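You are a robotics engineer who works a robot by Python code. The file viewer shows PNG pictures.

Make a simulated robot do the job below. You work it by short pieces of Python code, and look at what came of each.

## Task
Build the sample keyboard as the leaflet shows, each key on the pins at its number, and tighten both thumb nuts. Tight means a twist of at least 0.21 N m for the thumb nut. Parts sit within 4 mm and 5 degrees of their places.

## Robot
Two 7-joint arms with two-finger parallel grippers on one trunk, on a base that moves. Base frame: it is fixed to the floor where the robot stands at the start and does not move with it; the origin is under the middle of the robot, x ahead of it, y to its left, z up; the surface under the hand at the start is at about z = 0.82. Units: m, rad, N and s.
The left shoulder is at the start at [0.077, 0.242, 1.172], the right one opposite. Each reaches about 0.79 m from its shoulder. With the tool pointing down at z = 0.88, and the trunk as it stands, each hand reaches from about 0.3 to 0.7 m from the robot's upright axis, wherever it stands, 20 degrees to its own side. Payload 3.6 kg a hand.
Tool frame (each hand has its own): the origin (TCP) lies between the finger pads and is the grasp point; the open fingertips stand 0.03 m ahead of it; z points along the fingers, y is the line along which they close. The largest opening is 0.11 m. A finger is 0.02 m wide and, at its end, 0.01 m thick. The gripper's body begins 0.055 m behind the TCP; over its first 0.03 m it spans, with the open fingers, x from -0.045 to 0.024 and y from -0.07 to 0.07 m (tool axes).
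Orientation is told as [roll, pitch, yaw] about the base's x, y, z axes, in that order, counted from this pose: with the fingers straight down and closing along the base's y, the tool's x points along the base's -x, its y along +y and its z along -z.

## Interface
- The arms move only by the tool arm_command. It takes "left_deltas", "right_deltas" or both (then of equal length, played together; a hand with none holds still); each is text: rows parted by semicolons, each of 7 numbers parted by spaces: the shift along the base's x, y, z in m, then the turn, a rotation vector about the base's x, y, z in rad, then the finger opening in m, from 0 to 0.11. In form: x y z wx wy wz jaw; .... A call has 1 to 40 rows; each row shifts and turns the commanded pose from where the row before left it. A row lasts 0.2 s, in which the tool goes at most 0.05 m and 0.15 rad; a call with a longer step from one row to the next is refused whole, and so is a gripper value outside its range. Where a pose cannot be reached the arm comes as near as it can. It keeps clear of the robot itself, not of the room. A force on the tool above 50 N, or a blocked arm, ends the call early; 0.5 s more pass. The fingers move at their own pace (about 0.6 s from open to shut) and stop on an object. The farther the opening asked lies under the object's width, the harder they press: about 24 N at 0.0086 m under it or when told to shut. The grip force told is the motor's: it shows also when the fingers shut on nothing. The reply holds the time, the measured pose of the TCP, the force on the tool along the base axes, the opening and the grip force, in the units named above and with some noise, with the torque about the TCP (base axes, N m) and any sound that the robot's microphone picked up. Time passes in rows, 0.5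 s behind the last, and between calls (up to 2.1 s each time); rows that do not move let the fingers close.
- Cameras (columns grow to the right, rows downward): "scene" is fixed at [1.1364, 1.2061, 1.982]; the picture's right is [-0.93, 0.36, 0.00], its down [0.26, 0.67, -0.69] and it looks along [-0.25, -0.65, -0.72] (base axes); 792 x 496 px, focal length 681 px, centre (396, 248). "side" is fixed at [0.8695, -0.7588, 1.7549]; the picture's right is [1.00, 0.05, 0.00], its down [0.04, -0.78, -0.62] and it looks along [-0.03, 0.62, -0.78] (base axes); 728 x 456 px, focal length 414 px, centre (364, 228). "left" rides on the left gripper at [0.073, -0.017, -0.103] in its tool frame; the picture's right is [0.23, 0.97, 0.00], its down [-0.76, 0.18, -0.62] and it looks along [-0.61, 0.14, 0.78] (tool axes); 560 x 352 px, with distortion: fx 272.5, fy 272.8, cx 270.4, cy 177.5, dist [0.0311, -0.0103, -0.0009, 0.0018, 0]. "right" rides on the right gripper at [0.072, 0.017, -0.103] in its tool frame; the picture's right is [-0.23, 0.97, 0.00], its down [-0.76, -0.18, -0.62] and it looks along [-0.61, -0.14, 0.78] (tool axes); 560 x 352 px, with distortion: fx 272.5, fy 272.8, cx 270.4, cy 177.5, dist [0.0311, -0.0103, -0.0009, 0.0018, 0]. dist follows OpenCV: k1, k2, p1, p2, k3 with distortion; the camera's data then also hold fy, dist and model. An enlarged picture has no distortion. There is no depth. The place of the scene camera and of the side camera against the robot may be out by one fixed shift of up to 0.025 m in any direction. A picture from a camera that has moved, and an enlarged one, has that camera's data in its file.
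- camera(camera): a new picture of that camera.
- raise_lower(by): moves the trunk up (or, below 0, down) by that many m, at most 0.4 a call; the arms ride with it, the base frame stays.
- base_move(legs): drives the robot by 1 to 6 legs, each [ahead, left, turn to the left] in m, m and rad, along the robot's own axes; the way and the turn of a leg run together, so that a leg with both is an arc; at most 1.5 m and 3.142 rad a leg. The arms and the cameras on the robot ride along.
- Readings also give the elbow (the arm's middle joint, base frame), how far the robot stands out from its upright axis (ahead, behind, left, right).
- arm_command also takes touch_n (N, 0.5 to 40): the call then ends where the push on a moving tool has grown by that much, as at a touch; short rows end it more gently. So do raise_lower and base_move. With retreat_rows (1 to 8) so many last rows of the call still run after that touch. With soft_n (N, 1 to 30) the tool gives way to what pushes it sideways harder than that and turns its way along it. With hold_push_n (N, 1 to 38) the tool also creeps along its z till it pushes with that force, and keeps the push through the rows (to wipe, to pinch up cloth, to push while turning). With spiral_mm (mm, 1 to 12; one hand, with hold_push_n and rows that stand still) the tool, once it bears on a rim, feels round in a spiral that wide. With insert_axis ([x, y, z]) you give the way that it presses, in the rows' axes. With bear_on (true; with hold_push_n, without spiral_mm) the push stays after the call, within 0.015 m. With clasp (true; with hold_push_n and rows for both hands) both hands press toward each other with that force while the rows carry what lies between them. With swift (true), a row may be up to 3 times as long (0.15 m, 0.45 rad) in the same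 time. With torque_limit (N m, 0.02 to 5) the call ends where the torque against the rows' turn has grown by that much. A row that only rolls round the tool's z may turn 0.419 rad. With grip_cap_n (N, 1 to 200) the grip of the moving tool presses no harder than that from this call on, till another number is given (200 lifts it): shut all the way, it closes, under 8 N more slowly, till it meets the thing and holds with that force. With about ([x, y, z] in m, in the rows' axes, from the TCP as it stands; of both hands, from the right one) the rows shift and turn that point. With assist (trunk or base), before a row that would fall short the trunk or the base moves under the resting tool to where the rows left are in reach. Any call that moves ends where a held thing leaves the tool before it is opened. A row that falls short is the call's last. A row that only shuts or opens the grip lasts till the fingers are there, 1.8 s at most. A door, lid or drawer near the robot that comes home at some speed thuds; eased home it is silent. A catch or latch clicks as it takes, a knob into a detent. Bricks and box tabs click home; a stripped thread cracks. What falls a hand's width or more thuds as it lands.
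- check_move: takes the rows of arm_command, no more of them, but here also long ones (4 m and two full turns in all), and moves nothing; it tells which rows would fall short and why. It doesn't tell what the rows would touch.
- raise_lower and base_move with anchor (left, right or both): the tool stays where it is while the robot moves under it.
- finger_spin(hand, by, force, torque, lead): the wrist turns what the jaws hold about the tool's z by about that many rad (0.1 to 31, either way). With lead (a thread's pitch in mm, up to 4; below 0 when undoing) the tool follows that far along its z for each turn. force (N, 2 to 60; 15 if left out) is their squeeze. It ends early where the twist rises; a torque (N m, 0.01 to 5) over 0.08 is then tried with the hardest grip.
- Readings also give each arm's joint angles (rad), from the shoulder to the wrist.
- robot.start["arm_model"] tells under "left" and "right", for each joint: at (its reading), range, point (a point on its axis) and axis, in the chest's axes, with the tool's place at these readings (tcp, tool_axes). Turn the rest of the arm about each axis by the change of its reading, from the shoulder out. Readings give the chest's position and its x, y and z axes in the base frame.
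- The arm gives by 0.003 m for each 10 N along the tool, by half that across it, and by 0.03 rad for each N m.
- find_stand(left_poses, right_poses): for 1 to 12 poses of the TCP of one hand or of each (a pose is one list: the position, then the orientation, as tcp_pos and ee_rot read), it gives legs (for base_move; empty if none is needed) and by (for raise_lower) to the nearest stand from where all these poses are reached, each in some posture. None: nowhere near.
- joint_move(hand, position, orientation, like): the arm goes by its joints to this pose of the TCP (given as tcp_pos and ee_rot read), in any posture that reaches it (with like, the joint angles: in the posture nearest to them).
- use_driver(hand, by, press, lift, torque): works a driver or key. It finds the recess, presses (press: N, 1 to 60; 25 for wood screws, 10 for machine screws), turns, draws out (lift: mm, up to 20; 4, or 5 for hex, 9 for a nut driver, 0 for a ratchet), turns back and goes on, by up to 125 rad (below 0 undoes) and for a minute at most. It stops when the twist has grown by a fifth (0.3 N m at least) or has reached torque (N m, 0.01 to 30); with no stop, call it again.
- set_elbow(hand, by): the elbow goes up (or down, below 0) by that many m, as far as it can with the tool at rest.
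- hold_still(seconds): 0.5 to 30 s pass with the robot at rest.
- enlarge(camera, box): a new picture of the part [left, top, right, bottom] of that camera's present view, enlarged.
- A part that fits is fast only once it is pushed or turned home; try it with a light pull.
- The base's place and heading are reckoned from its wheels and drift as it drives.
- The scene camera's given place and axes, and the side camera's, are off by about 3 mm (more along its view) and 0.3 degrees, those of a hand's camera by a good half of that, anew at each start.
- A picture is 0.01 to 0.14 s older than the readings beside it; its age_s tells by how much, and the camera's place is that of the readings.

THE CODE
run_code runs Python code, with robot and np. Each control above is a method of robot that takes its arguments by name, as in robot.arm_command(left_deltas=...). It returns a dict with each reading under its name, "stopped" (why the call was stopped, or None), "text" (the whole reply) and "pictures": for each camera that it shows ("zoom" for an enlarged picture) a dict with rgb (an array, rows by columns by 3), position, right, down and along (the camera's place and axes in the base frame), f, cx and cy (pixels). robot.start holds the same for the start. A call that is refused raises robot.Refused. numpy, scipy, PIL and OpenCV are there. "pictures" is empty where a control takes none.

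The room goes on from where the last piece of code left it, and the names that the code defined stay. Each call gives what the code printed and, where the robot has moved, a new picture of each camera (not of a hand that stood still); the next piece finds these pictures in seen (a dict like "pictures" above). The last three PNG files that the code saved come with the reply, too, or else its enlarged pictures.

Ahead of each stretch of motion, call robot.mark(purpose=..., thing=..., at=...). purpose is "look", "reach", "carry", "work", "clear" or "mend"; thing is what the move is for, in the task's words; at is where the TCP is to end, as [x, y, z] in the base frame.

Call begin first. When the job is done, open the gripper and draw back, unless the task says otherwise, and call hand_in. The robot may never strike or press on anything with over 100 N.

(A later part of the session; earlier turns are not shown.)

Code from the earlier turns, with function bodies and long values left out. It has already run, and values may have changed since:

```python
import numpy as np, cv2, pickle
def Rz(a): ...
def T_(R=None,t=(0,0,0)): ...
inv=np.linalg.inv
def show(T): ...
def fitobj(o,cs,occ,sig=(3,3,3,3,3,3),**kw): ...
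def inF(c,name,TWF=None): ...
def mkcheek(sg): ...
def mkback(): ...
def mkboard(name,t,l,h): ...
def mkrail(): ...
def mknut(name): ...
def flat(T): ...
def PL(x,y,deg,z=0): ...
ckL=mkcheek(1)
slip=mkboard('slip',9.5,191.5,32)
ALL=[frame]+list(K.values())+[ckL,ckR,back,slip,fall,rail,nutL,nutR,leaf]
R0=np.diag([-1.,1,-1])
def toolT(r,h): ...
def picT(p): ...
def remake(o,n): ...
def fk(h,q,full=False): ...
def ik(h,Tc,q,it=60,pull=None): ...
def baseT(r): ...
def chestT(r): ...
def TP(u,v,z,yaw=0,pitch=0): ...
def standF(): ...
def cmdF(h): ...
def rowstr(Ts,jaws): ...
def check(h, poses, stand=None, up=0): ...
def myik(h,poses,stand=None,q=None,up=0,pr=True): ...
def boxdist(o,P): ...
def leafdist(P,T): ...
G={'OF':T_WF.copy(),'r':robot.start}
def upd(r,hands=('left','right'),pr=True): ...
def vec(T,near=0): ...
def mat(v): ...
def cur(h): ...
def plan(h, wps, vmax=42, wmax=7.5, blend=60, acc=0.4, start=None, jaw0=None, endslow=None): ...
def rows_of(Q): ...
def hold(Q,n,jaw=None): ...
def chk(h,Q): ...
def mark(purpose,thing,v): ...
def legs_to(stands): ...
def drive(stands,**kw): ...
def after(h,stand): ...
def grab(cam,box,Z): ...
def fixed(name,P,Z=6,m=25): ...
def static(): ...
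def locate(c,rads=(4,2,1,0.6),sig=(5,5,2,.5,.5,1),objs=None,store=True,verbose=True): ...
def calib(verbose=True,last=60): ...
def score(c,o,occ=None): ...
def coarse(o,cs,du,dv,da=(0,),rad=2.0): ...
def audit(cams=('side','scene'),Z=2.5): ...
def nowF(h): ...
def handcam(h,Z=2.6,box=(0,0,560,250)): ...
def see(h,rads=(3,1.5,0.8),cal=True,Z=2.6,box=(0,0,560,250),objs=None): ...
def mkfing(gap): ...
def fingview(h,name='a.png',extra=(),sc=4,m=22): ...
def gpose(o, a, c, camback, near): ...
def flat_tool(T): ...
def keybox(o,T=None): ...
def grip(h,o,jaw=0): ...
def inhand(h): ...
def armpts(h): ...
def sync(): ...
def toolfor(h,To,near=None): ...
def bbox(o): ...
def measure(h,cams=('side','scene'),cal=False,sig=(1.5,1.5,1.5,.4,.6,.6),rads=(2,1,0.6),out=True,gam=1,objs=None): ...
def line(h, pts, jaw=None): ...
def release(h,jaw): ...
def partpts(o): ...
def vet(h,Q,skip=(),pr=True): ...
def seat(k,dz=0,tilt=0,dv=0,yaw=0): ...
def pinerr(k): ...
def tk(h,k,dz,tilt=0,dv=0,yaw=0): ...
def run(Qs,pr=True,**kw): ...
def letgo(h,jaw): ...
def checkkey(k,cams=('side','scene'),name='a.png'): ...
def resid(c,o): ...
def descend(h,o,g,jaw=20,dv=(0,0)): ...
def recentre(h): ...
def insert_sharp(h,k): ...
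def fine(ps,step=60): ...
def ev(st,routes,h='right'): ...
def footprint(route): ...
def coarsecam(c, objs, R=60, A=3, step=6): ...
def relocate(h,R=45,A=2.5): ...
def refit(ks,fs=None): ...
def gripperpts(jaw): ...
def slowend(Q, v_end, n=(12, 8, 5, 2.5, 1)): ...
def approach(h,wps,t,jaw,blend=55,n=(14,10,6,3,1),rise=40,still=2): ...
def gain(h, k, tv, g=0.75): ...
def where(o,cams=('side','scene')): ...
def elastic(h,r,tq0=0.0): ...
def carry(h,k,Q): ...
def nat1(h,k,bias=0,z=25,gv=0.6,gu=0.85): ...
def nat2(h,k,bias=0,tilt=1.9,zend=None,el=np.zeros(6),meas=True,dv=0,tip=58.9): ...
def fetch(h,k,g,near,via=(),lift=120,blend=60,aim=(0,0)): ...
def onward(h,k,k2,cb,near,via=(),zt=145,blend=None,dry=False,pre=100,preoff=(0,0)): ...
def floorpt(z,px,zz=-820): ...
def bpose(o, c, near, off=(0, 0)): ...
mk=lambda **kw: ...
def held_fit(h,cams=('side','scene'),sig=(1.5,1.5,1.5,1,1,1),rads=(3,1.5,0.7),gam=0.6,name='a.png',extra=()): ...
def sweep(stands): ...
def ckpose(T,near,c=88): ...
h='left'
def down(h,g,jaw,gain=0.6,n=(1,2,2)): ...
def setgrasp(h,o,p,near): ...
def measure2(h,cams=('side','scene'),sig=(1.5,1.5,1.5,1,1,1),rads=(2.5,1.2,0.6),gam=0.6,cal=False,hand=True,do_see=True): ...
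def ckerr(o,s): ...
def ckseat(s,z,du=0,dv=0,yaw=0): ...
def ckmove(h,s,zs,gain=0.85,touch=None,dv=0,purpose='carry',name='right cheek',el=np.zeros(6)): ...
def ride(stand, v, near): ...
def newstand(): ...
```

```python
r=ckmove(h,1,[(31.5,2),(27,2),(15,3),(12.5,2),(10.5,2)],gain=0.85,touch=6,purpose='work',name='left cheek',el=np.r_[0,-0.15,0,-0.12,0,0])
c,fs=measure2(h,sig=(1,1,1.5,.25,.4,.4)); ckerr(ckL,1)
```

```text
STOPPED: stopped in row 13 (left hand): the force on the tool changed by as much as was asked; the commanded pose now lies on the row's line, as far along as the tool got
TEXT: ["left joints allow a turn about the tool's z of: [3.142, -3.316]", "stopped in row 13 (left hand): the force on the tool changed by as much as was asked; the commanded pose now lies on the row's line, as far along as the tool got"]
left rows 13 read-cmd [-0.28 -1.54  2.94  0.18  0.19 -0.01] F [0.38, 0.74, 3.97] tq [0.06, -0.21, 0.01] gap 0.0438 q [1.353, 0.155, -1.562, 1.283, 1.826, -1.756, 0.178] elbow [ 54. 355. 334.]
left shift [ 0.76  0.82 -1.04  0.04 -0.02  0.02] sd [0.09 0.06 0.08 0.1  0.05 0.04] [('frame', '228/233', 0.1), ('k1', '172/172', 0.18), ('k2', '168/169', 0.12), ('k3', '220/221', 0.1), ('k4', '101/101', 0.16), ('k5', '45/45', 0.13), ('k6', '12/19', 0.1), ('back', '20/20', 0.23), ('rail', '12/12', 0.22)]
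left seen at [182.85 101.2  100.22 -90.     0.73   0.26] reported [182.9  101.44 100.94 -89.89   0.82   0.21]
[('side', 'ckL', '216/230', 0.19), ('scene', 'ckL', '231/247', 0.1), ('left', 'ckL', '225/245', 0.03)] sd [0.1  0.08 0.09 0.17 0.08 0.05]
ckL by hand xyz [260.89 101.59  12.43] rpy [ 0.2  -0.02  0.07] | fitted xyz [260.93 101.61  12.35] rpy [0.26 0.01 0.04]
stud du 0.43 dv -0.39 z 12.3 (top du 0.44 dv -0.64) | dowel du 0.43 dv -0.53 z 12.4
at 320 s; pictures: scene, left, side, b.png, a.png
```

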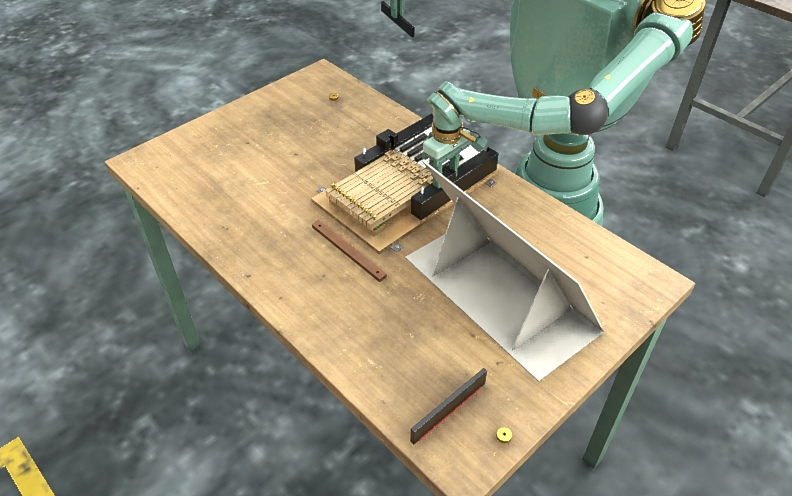

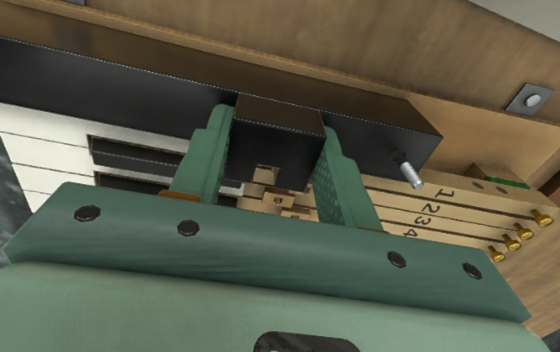

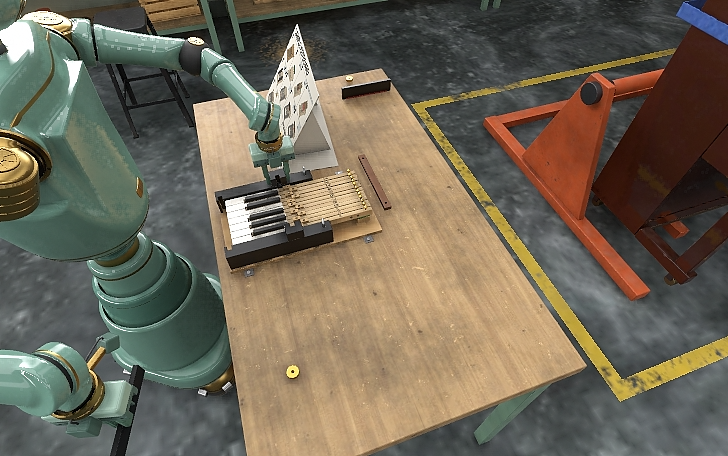

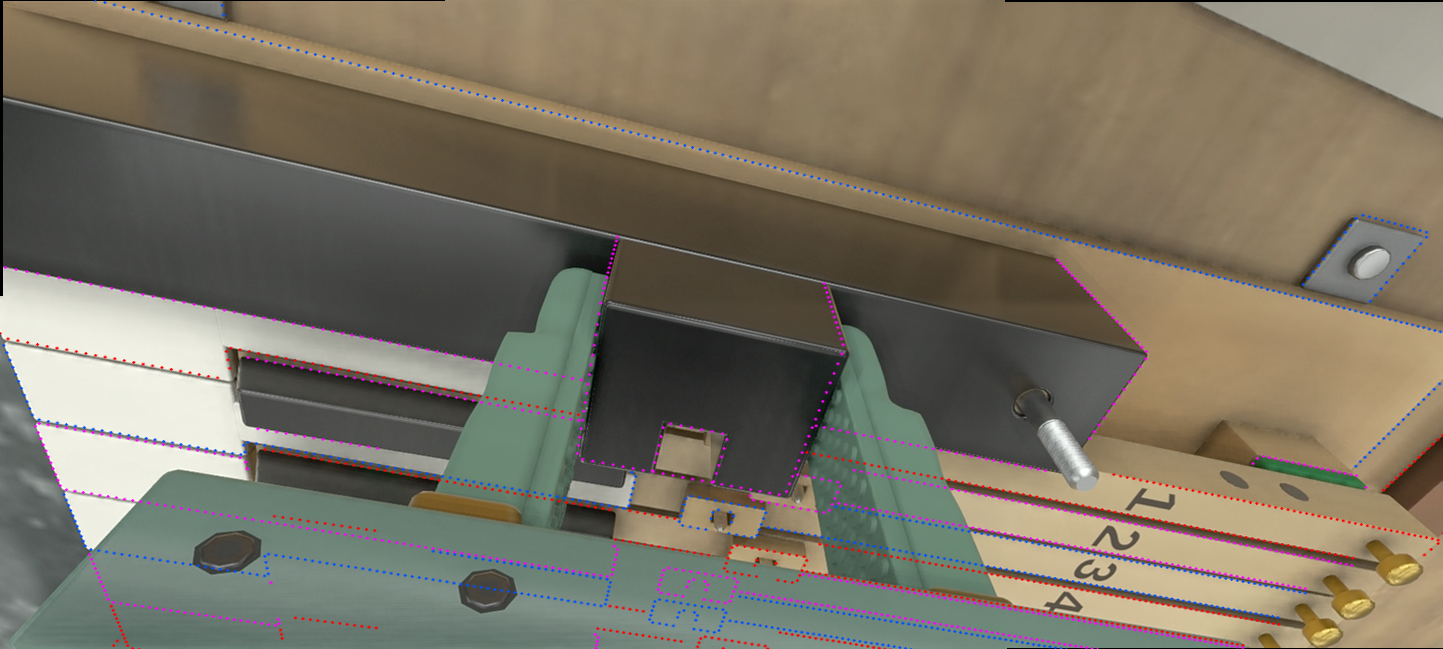

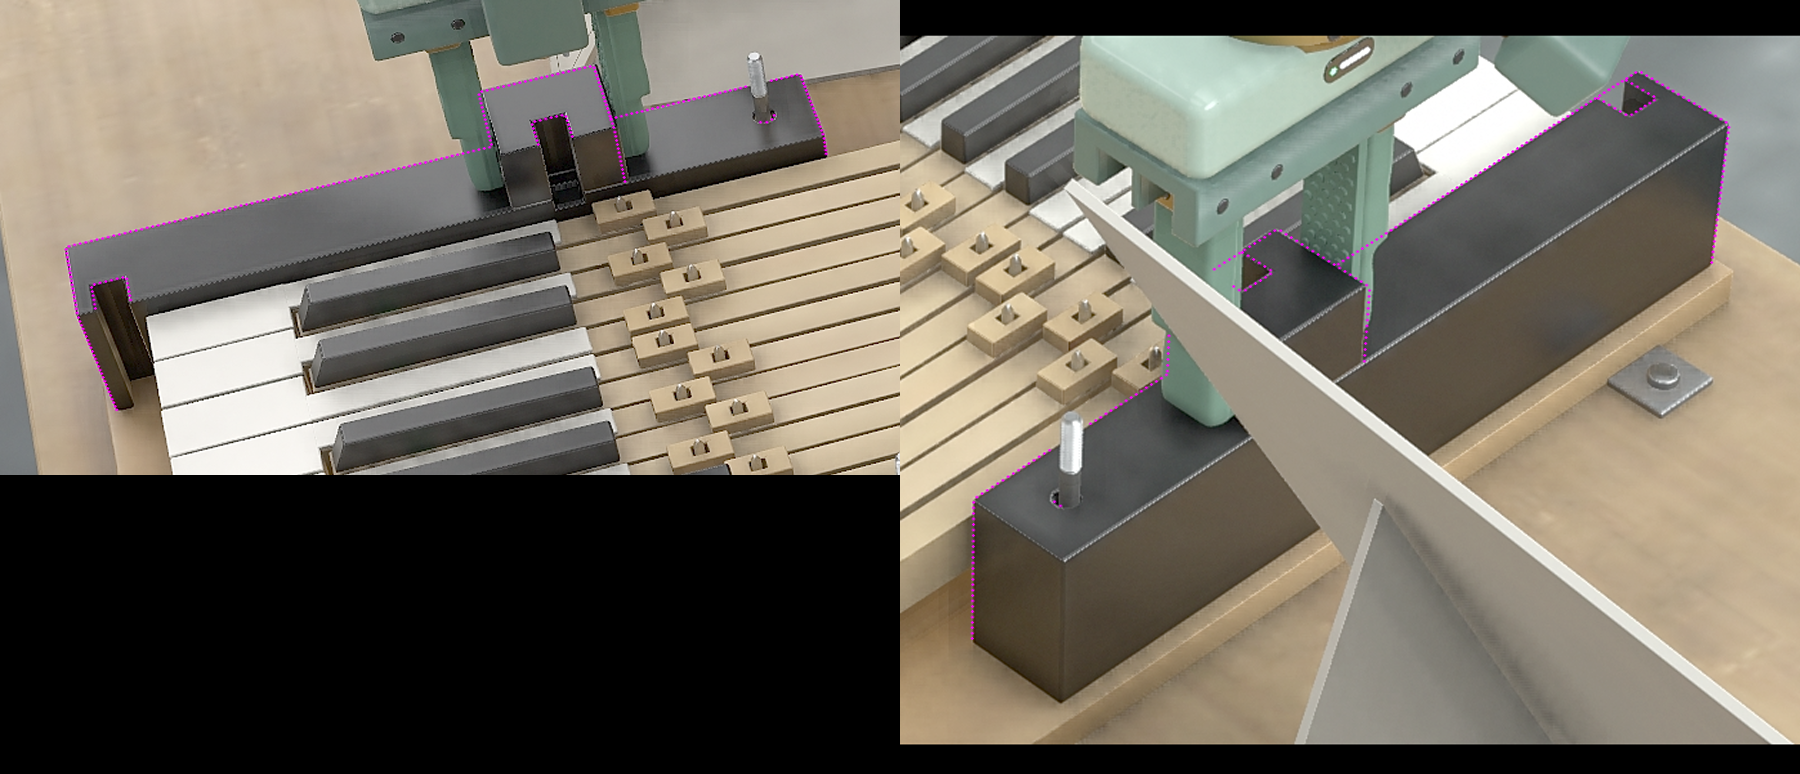

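```python
def pad(Qs):
    n=max(len(Q) for Q in Qs.values()); return {k_:hold(Q,n-len(Q)) if n>len(Q) else Q for k_,Q in Qs.items()}
vL=cur('left'); topL=np.r_[vL[:2],150,-90,0,0]; parkL=np.array([105,390,190,-94,0,0.])
wL=[(topL,60),(np.array([125,220,180,-92,0,0.]),40),(parkL,24)]
hd=G['held'].pop('left'); QL=plan('left',wL,blend=[20,60],jaw0=60); vet('left',QL); G['held']['left']=hd
sync(); print(show(slip.T))
def slipseat(z,du=0,dv=0): return PL(16.2+du,-0.25+dv,0,z)
fs=held_fit('right',cams=('side','scene'),sig=(4,4,2,.7,.7,.7),rads=(6,3,1.5,0.7))
print(show(inv(G['inhand']['right'])@inv(T_(Rz(np.pi/2)@R0))))
```

```text
arm-leaf 61 63 69 69 75 91 107 118 127 135 140 142
grip-obj 4ckL 8ckL 14ckL 33ckL 54ckL 85ckL 99gus 106gus 117gus 130gus 142gus 147gus
every row is in reach j7 [ 0.18 -0.06] j4 [1.28 2.09]
xyz [-197.29 -468.07  119.9 ] rpy [ -0.54   1.42 165.75]
[('side', 'slip', '94/115', 0.02), ('scene', 'slip', '185/185', 0.11)] sd [0.22 0.54 0.33 0.28 0.41 0.18]
slip by hand xyz [-197.29 -468.07  119.9 ] rpy [ -0.54   1.42 165.75] | fitted xyz [-198.29 -467.48  118.73] rpy [ -0.51   1.1  165.82]
xyz [-1.23 -0.84 56.05] rpy [ 0.3  -0.93  0.05]
at 320 s; pictures: scene, side, a.png
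```

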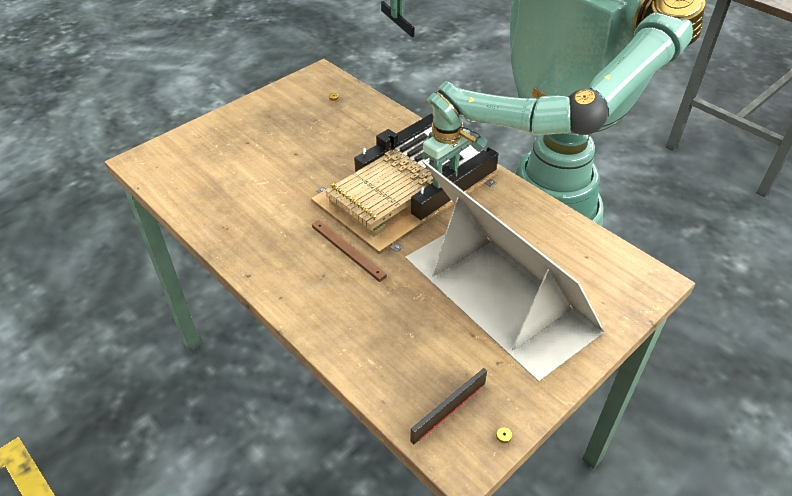

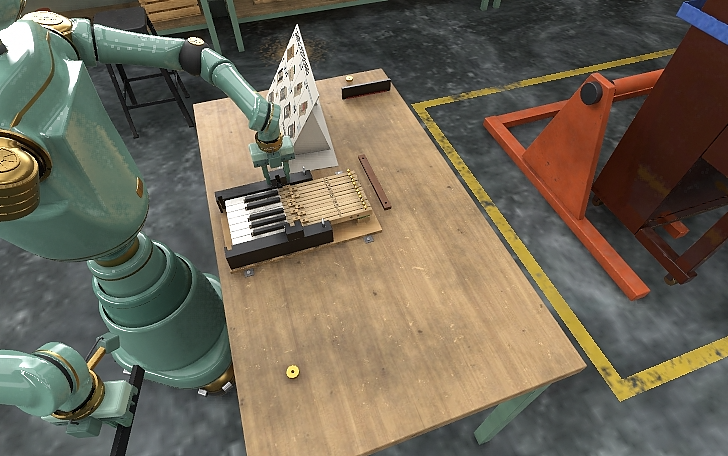

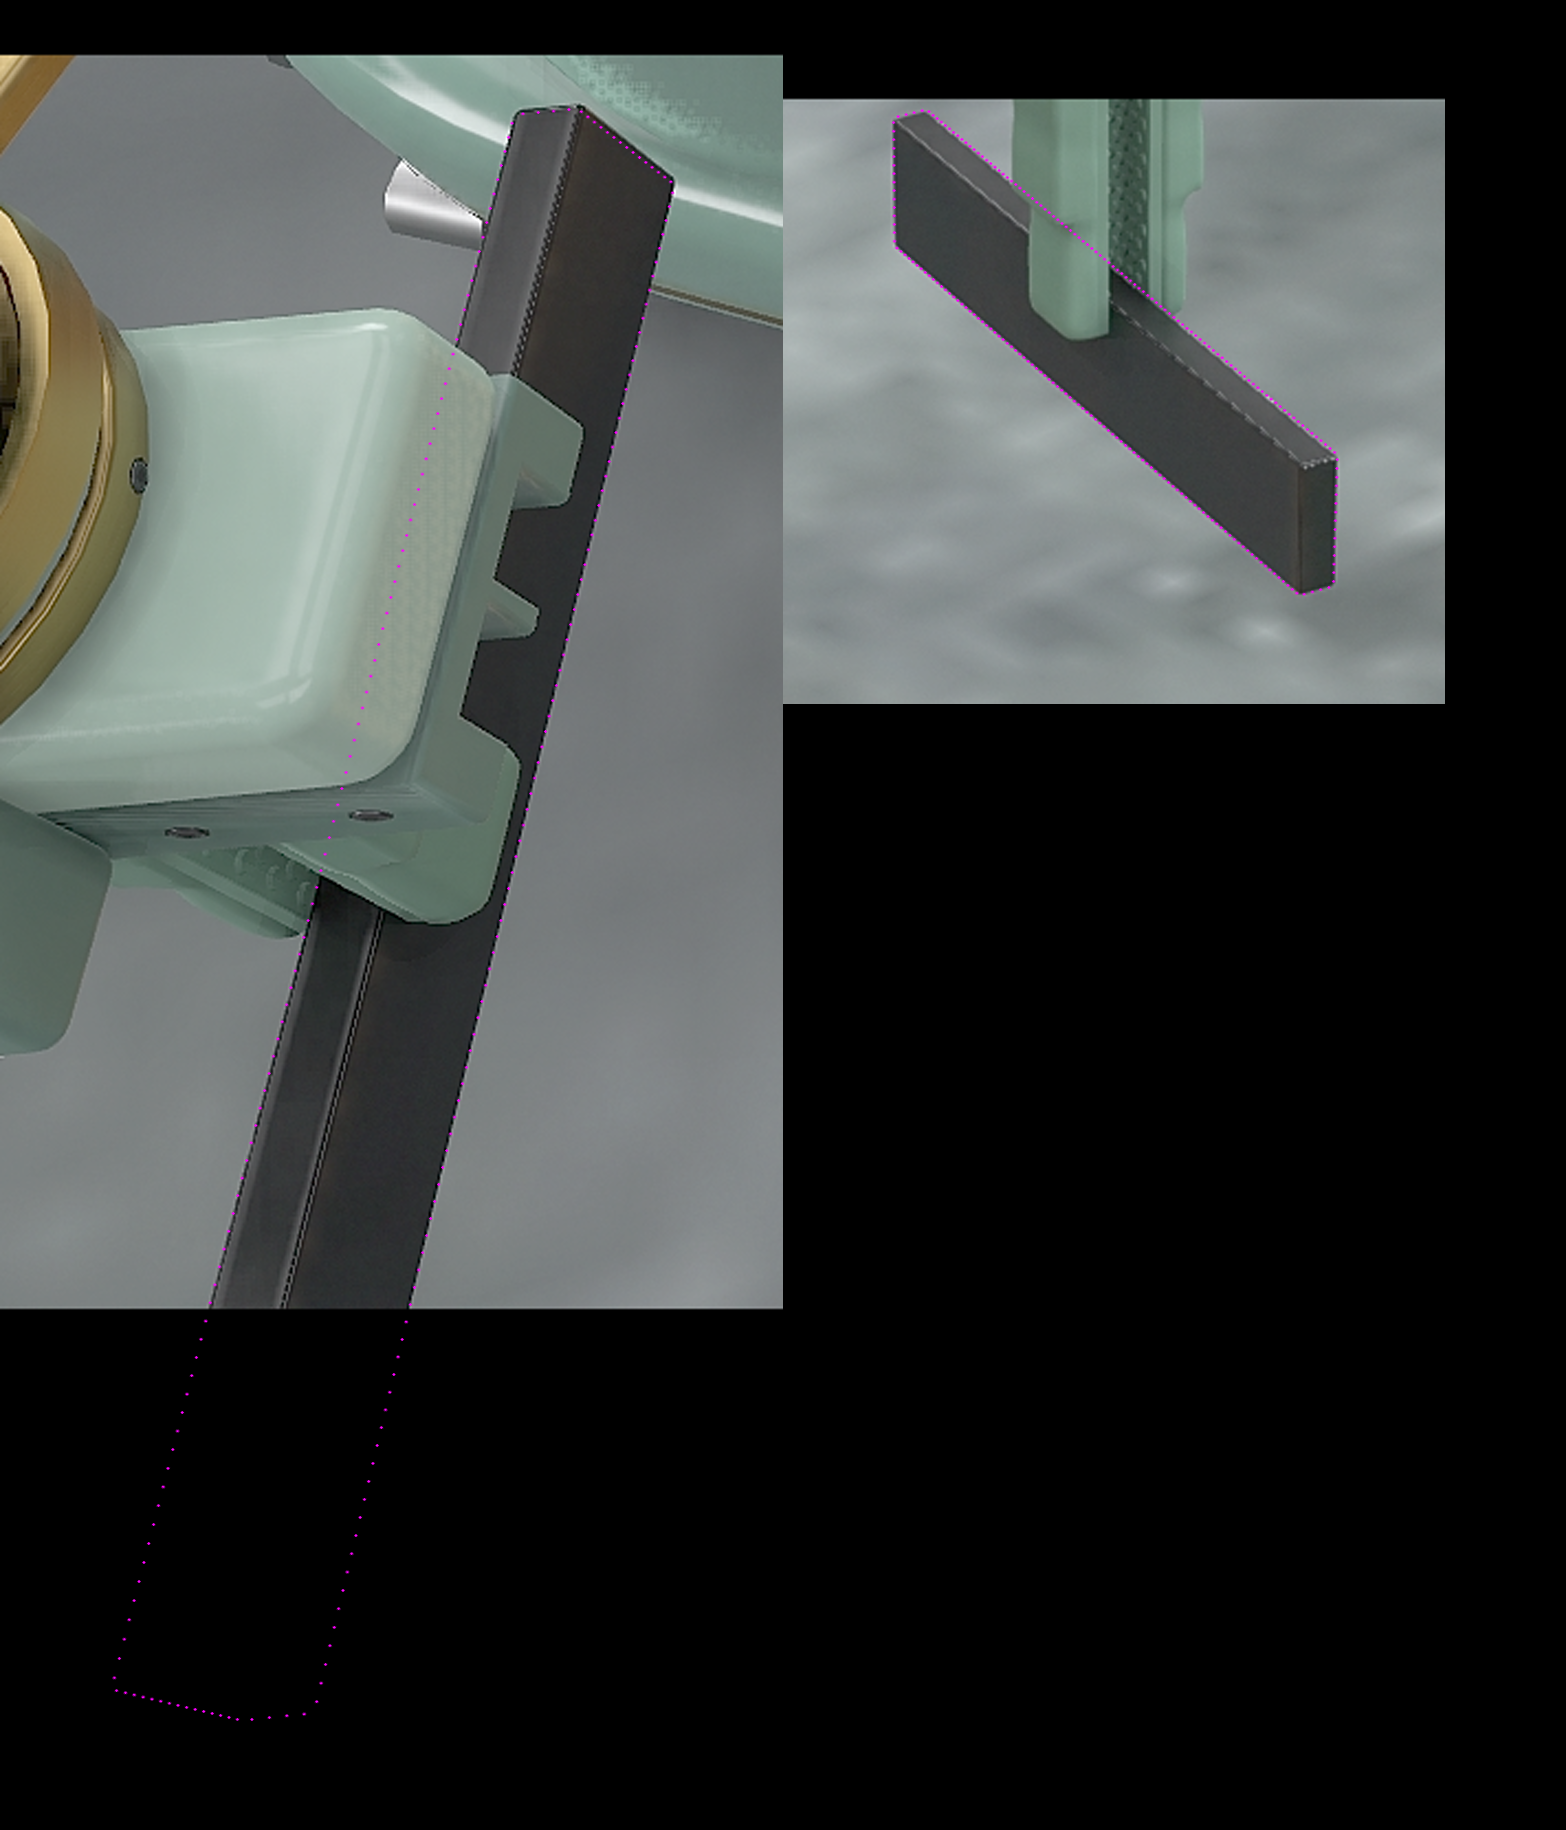

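```python
def slipseat(z,du=0,dv=0): return PL(16.2+du,-0.25+dv,180,z)
h='right'; t=toolfor(h,slipseat(72),-90); print(np.round(t,1))
QR=approach(h,[(np.array([10,-330,170,-97,0,0.]),0),(np.array([40,-120,165,-92,0,0.]),0)],t,0,blend=[100,50],n=(8,4,1.5),rise=18); vet(h,QR); print(np.round(QR[:,:4]))
assert 'every row is in reach' in chk(h,QR)
mark('clear','left cheek',topL); letgo('left',60); ckL.T=PL(260.93,101.6,0.04,12.1)
QL=plan('left',wL,blend=[20,60])
d=min(np.linalg.norm(a[:3]-b[:3]) for a,b in zip(*pad({'l':QL,'r':QR}).values())); print('hands apart',d); assert d>250
mark('carry','key slip',toolfor(h,slipseat(37),-90)); r=run(pad({'left':QL,'right':QR}))
fs=[fixed(n,bbox(ckL)) for n in ('side','scene')]; x,sd,info=fitobj(ckL,fs,ALL,sig=(1,1,1,.5,.3,.5),rads=(2,1,.6),verbose=False); print(show(ckL.T),info); ckerr(ckL,1)
c,fs=measure2(h,sig=(1.5,1.5,1.5,.7,.7,.7),cal=True)
```

```text
[ 17.4   0.6 128.1 -89.9  -0.3   0.9]
arm-leaf 629 629 629 629 617 581 543 505 466 428 393 360 330 306 280 256 246 244 242 242 242 242
grip-obj 292nutR 284nutR 264nutR 234nutR 208nutR 185nutR 171nutR 171nutR 172ckR 137ckR 105ckR 79ckR 69ckR 68ckR 72ckR 69k6 53k6 45k6 41k6 39k6 39k6 39k6
part-leaf 685 676 653 618 583 548 512 473 434 395 358 321 288 260 238 222 213 210 209 208 208 208
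part-obj 274nutR 268nutR 253nutR 228nutR 203nutR 177nutR 151ckR 118ckR 86ckR 57ckR 46ckR 45ckR 43ckR 42ckR 40ckR 36ckL 20ckL 12ckL 8ckL 6ckL 6ckL 6ckL
part-chest 288 286 280 273 269 268 266 260 250 235 218 204 189 173 157 143 143 144 144 144 144 144
every row is in reach j7 [-1.89 -0.58] j4 [2.09 2.23]
[[-198. -467.  175. -104.]
 [-190. -462.  175. -104.]
 [-168. -447.  174. -103.]
 [-134. -425.  173. -102.]
 [-100. -403.  173. -101.]
 [ -66. -380.  172. -100.]
 [ -35. -354.  171.  -98.]
 [  -9. -322.  170.  -97.]
 [   9. -286.  169.  -96.]
 [  21. -247.  168.  -95.]
 [  28. -207.  167.  -94.]
 [  33. -167.  166.  -93.]
 [  36. -126.  165.  -92.]
 [  33.  -86.  163.  -91.]
 [  26.  -46.  162.  -91.]
 [  19.   -6.  158.  -90.]
 [  17.    1.  142.  -90.]
 [  17.    1.  134.  -90.]
 [  17.    1.  130.  -90.]
 [  17.    1.  128.  -90.]
 [  17.    1.  128.  -90.]
 [  17.    1.  128.  -90.]]
TEXT: ["left joints allow a turn about the tool's z of: [3.142, -3.316]"]
hands apart 402.06715785311616
TEXT: ["left joints allow a turn about the tool's z of: [2.967, -3.142]", "right joints allow a turn about the tool's z of: [3.84, -2.793]"]
left rows 21 read-cmd [ 2.42  0.26  1.29  0.18 -0.05 -0.07] F [-0.06, -0.15, 0.19] tq [-0.01, 0.02, 0.0] gap 0.0246 q [1.443, 1.15, -1.475, 2.087, 2.018, -1.838, -0.056] elbow [-78. 617. 400.]
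right rows 21 read-cmd [-0.98  2.24 -0.4  -0.14  0.   -0.33] F [0.26, 0.15, -0.37] tq [-0.02, 0.0, -0.03] gap 0.009 q [1.255, 0.557, -1.539, 2.143, -2.599, 1.967, -0.698] elbow [ -24. -283.  319.]
xyz [261.27 102.01  12.09] rpy [ 0.03 -0.01  0.09] [('side', 'ckL', '150/188', 0.09), ('scene', 'ckL', '205/235', 0.06)]
stud du 0.77 dv 0.01 z 12.1 (top du 0.76 dv -0.02) | dowel du 0.77 dv -0.27 z 12.1
right shift [-0.24  1.11 -0.89 -0.18  0.27 -0.39] sd [0.09 0.17 0.26 0.19 0.13 0.08] [('k3', '43/43', 0.05), ('k4', '36/41', 0.22), ('k5', '116/117', 0.38), ('k6', '160/160', 0.22), ('k7', '70/70', 0.27), ('k8', '97/97', 0.18), ('k9', '76/76', 0.1), ('k10', '101/101', 0.13), ('k11', '79/79', 0.23), ('k12', '110/110', 0.08), ('ckR', '12/18', 0.27)]
X left [ 0.5  -1.   -1.03  0.1  -0.11  0.1 ] right [-1.09  0.65  3.43 -0.24  0.15  0.08] OF xyz [458.34 -70.57 820.52] rpy [-0.09 -0.   20.26]
   right 8 [-0.38  0.85  0.28  0.18 -0.26  0.44]
right seen at [ 17.17   1.69 127.14 -90.15  -0.32   0.6 ] reported [ 16.8    2.57 127.45 -90.05  -0.3    0.61]
[('side', 'slip', '54/119', 0.05), ('scene', 'slip', '191/202', 0.26), ('right', 'slip', '37/67', 0.05)] sd [0.1  0.23 0.22 0.28 0.56 0.15]
slip by hand xyz [16.26  0.85 71.08] rpy [  0.01   0.33 179.8 ] | fitted xyz [16.46  1.69 71.3 ] rpy [ -0.16  -0.23 179.85]
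at 325 s; pictures: scene, right, left, side, b.png, a.png
```

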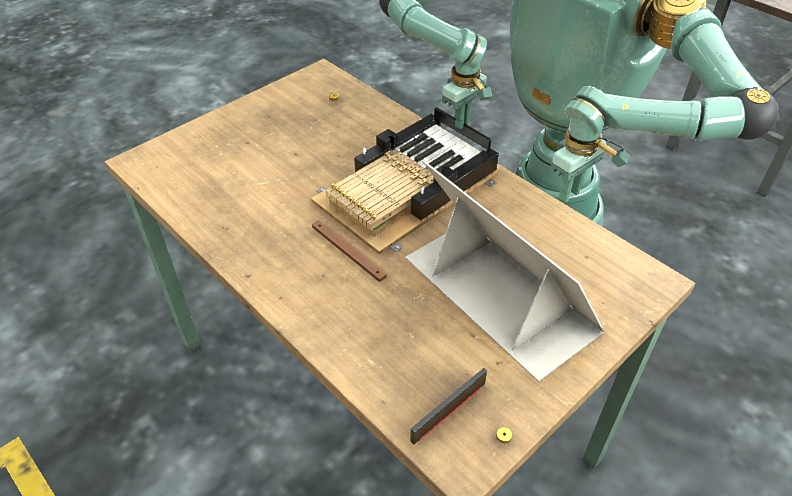

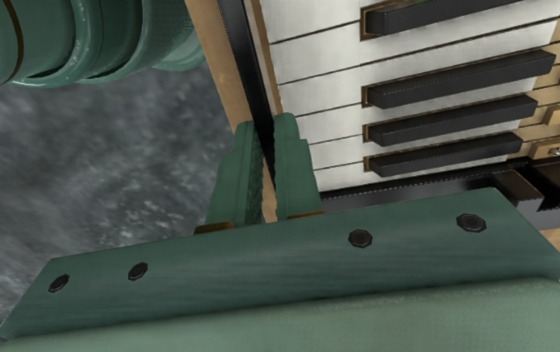

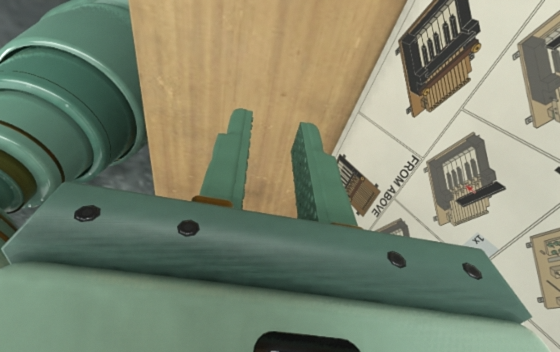

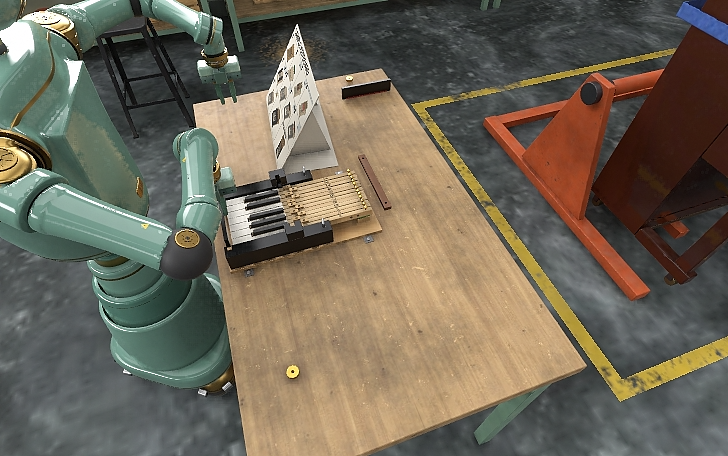

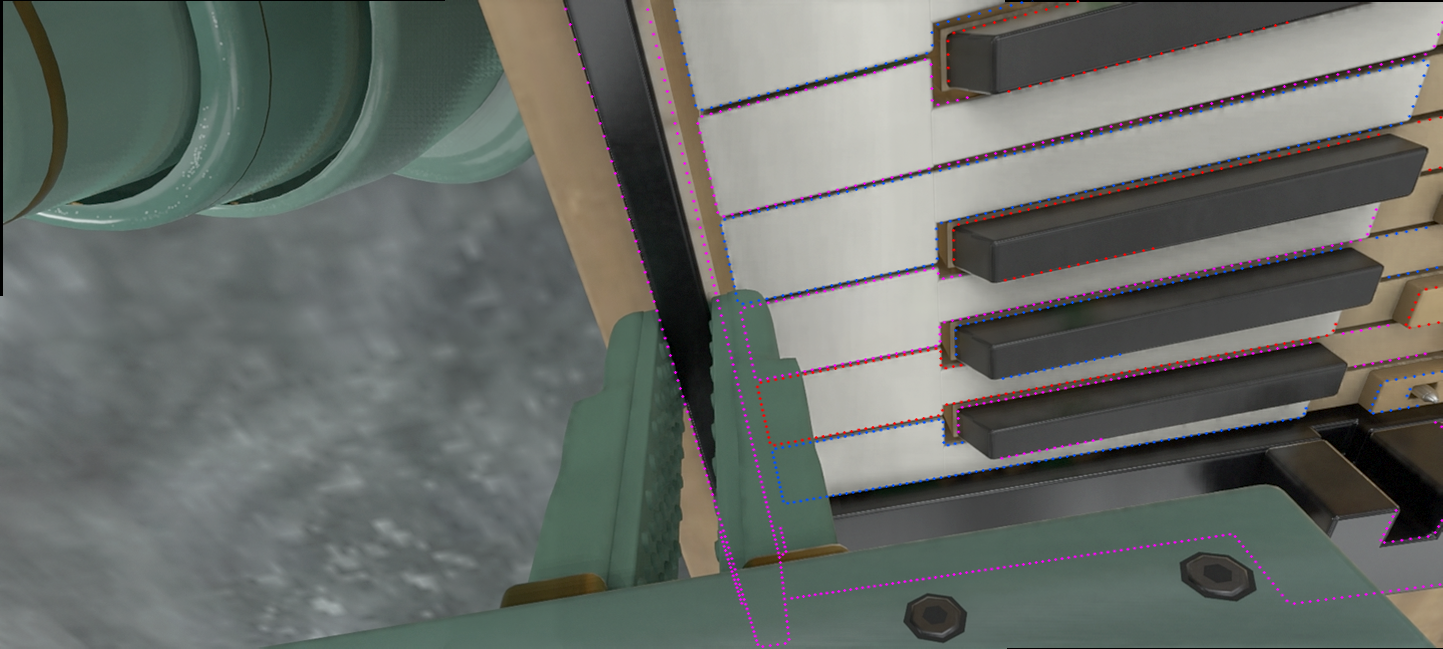

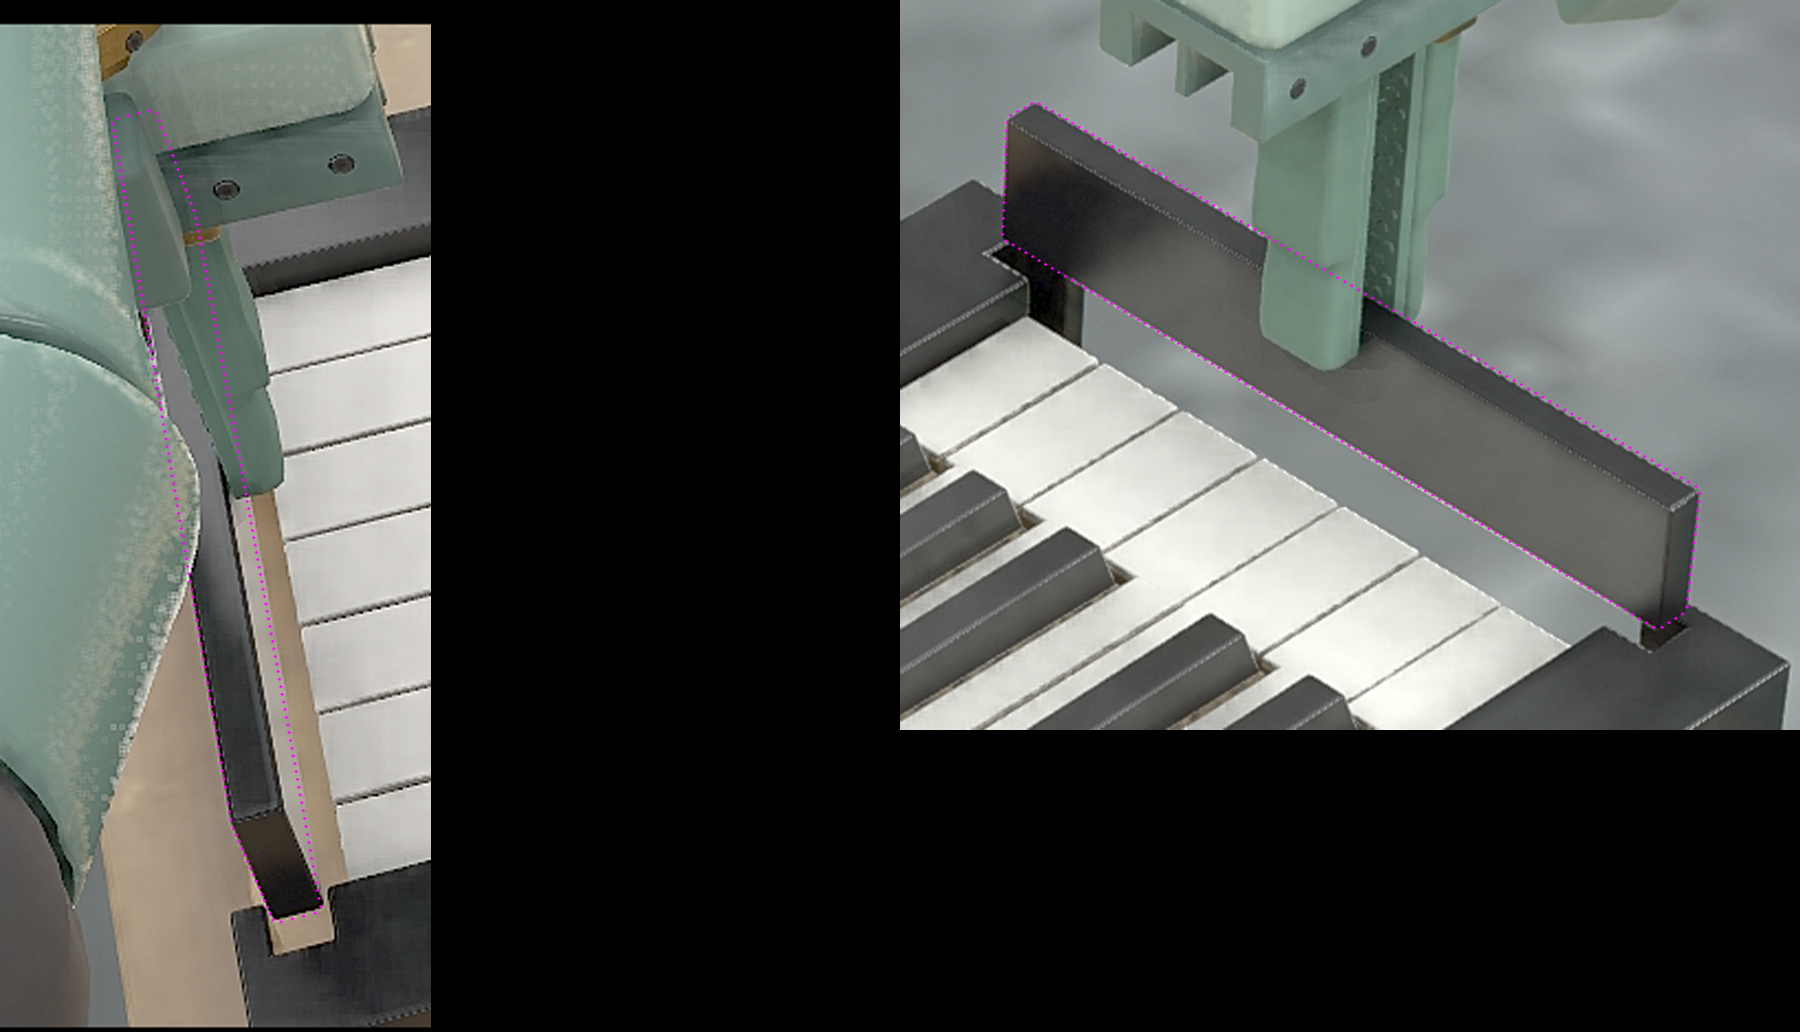

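```python
f=lambda z: toolfor(h,slipseat(z,0.15,0.8),-90)
zs=92.4-(f(40)[2]-40); print('slip bottom at',zs)
Q=hold(line(h,[(f(69),2),(f(63),3),(f(zs+4),5),(f(zs),2)]),2)
mark('work','key slip',f(zs)); r=run({h:Q},touch_n=3.5)
c,fs=measure2(h,sig=(1,1,1,.4,.4,.4))
```

```text
slip bottom at 36.56438684519195
TEXT: ["right joints allow a turn about the tool's z of: [3.84, -2.967]"]
right rows 14 read-cmd [ 0.76 -2.55 -0.4  -0.14  0.24  0.43] F [-0.42, -0.23, -0.68] tq [0.01, 0.0, 0.01] gap 0.009 q [1.213, 0.56, -1.606, 2.094, -2.621, 1.861, -0.672] elbow [ -31. -284.  307.]
right shift [ 0.09 -1.79  0.13 -0.   -0.1  -0.01] sd [0.06 0.11 0.15 0.11 0.09 0.07] [('frame', '37/37', 0.05), ('k3', '45/46', 0.05), ('k4', '40/40', 0.12), ('k5', '104/104', 0.36), ('k6', '124/124', 0.21), ('k7', '58/58', 0.26), ('k8', '87/87', 0.2), ('k9', '61/61', 0.08), ('k10', '76/76', 0.15), ('k11', '50/50', 0.17), ('k12', '35/36', 0.19)]
right seen at [ 16.86  -1.07  92.53 -90.14  -0.24   0.74] reported [ 17.23  -0.94  92.32 -90.04  -0.22   0.81]
[('side', 'slip', '53/88', 0.07), ('scene', 'slip', '74/75', 0.07), ('right', 'slip', '52/66', 0.17)] sd [0.1  0.65 0.2  0.25 0.39 0.17]
slip by hand xyz [16.02 -1.   36.7 ] rpy [ -0.24  -0.37 179.85] | fitted xyz [15.76 -1.13 35.87] rpy [ -0.18  -0.41 179.85]
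at 328 s; pictures: scene, right, side, b.png, a.png
```

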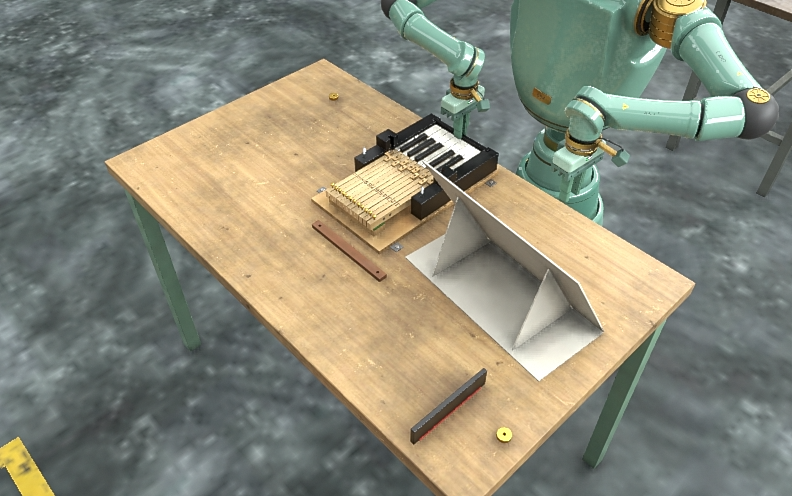

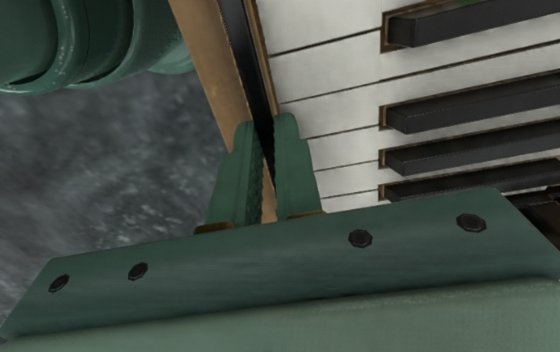

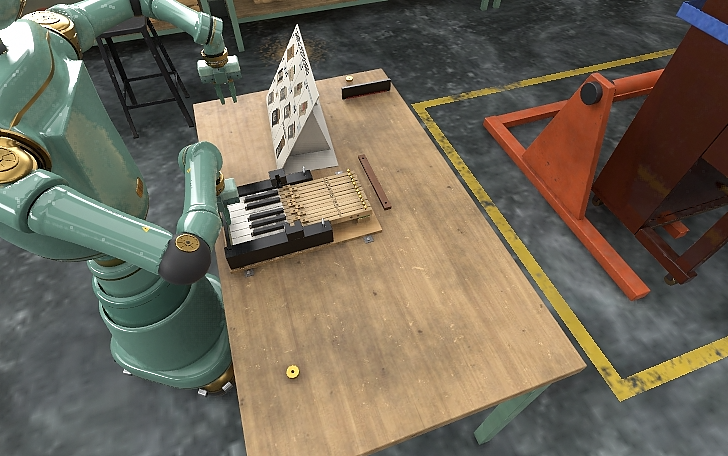

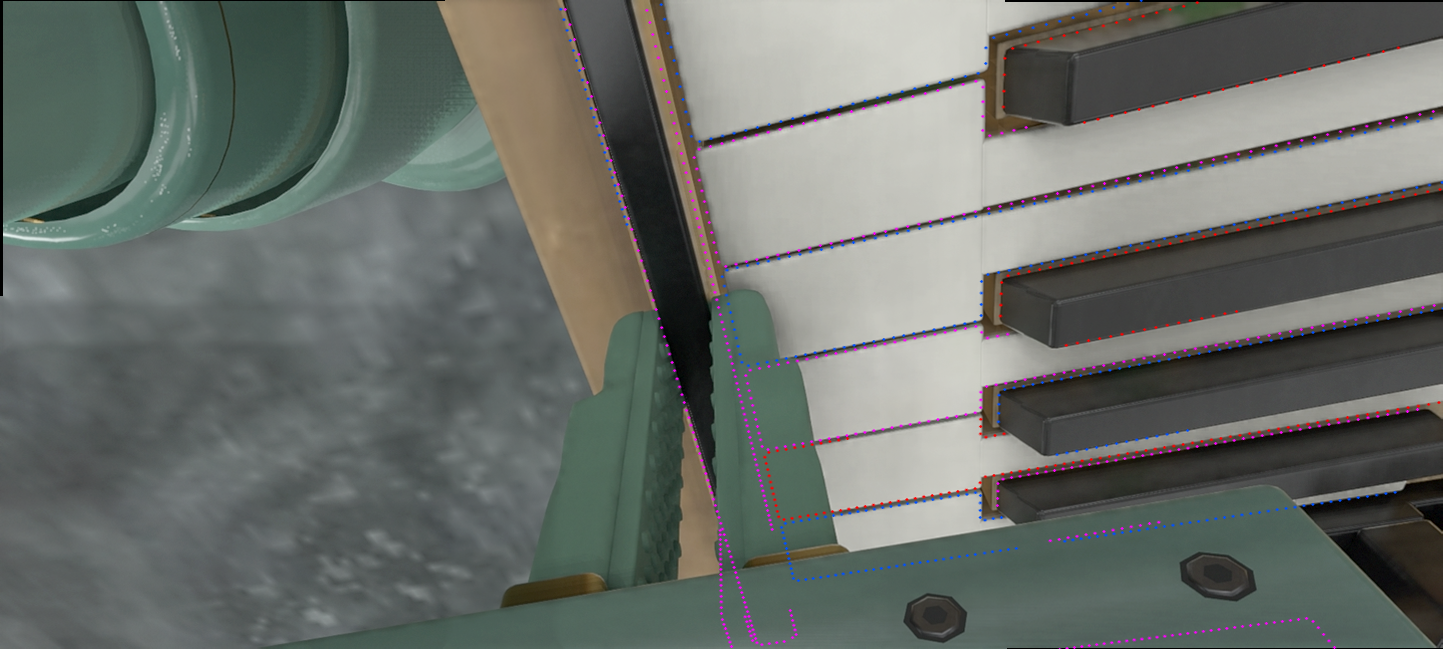

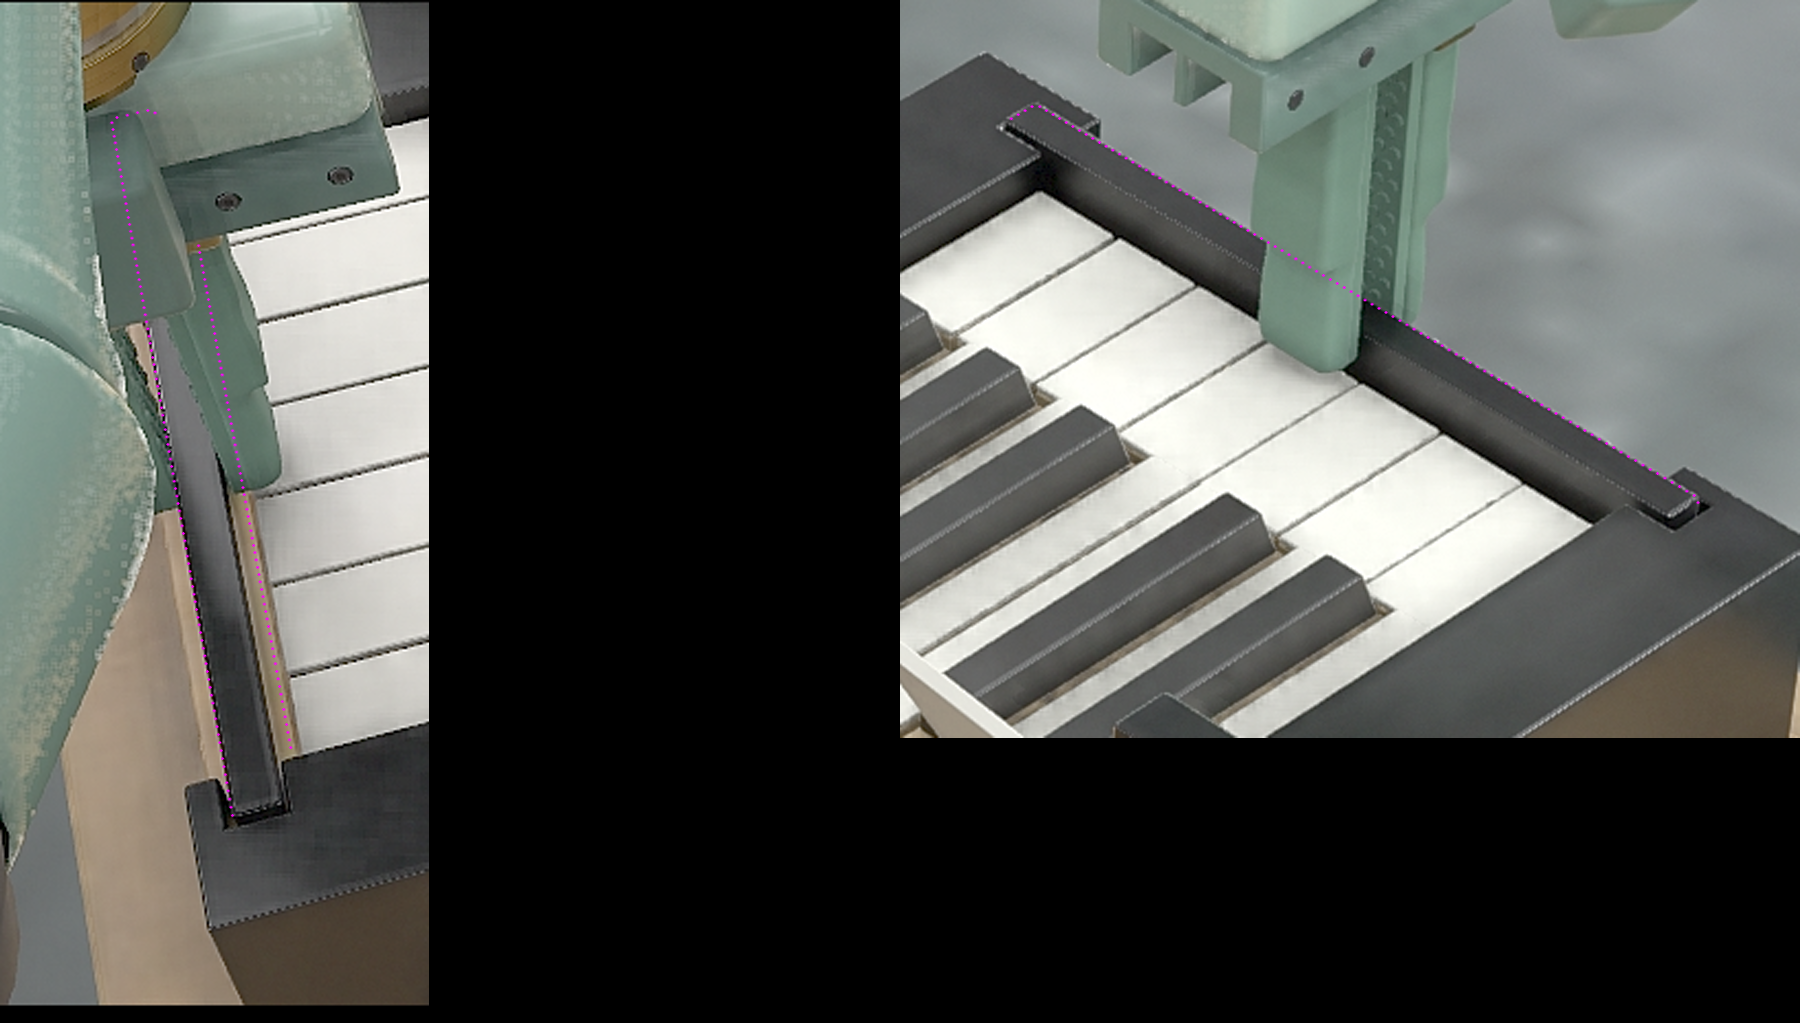

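```python
for C in [(600,1010,-95),(560,1010,-85),(520,985,-85),(620,1020,-100)]:
    ev(C,{'fall':[(620,560,200,-181),(598.4,516,120,-181),(598.4,516,55,-181),(620,560,160,-181),(760,640,200,-185)]},'left')
    ev(C,{'nut':[(520,680,170,-170),(564.8,621.9,90,-180),(564.8,621.9,33,-180),(530,680,170,-180)]},'right')
```

```text
== stand (600, 1010, -95) shoulder [836. 936.]
fall leaf 170 j4 1.29-2.27 j7 -0.04 0.44 every row is in reach
== stand (600, 1010, -95) shoulder [354. 978.]
nut leaf -31 j4 1.59-2.12 j7 -0.94 -0.49 every row is in reach
== stand (560, 1010, -85) shoulder [806. 978.]
fall leaf 170 j4 1.14-2.13 j7 -0.08 0.28 every row is in reach
== stand (560, 1010, -85) shoulder [324. 936.]
nut leaf -30 j4 1.67-2.18 j7 -0.94 -0.30 every row is in reach
== stand (520, 985, -85) shoulder [766. 953.]
fall leaf 170 j4 1.37-2.24 j7 -0.04 0.31 every row is in reach
== stand (520, 985, -85) shoulder [284. 911.]
nut leaf -46 j4 1.64-2.17 j7 -0.94 -0.19 every row is in reach
== stand (620, 1020, -100) shoulder [849. 926.]
fall leaf 170 j4 1.30-2.30 j7 -0.04 0.49 every row is in reach
== stand (620, 1020, -100) shoulder [ 372. 1010.]
nut leaf -26 j4 1.50-2.06 j7 -0.94 -0.62 every row is in reach
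at 328 s; pictures: scene, side
```

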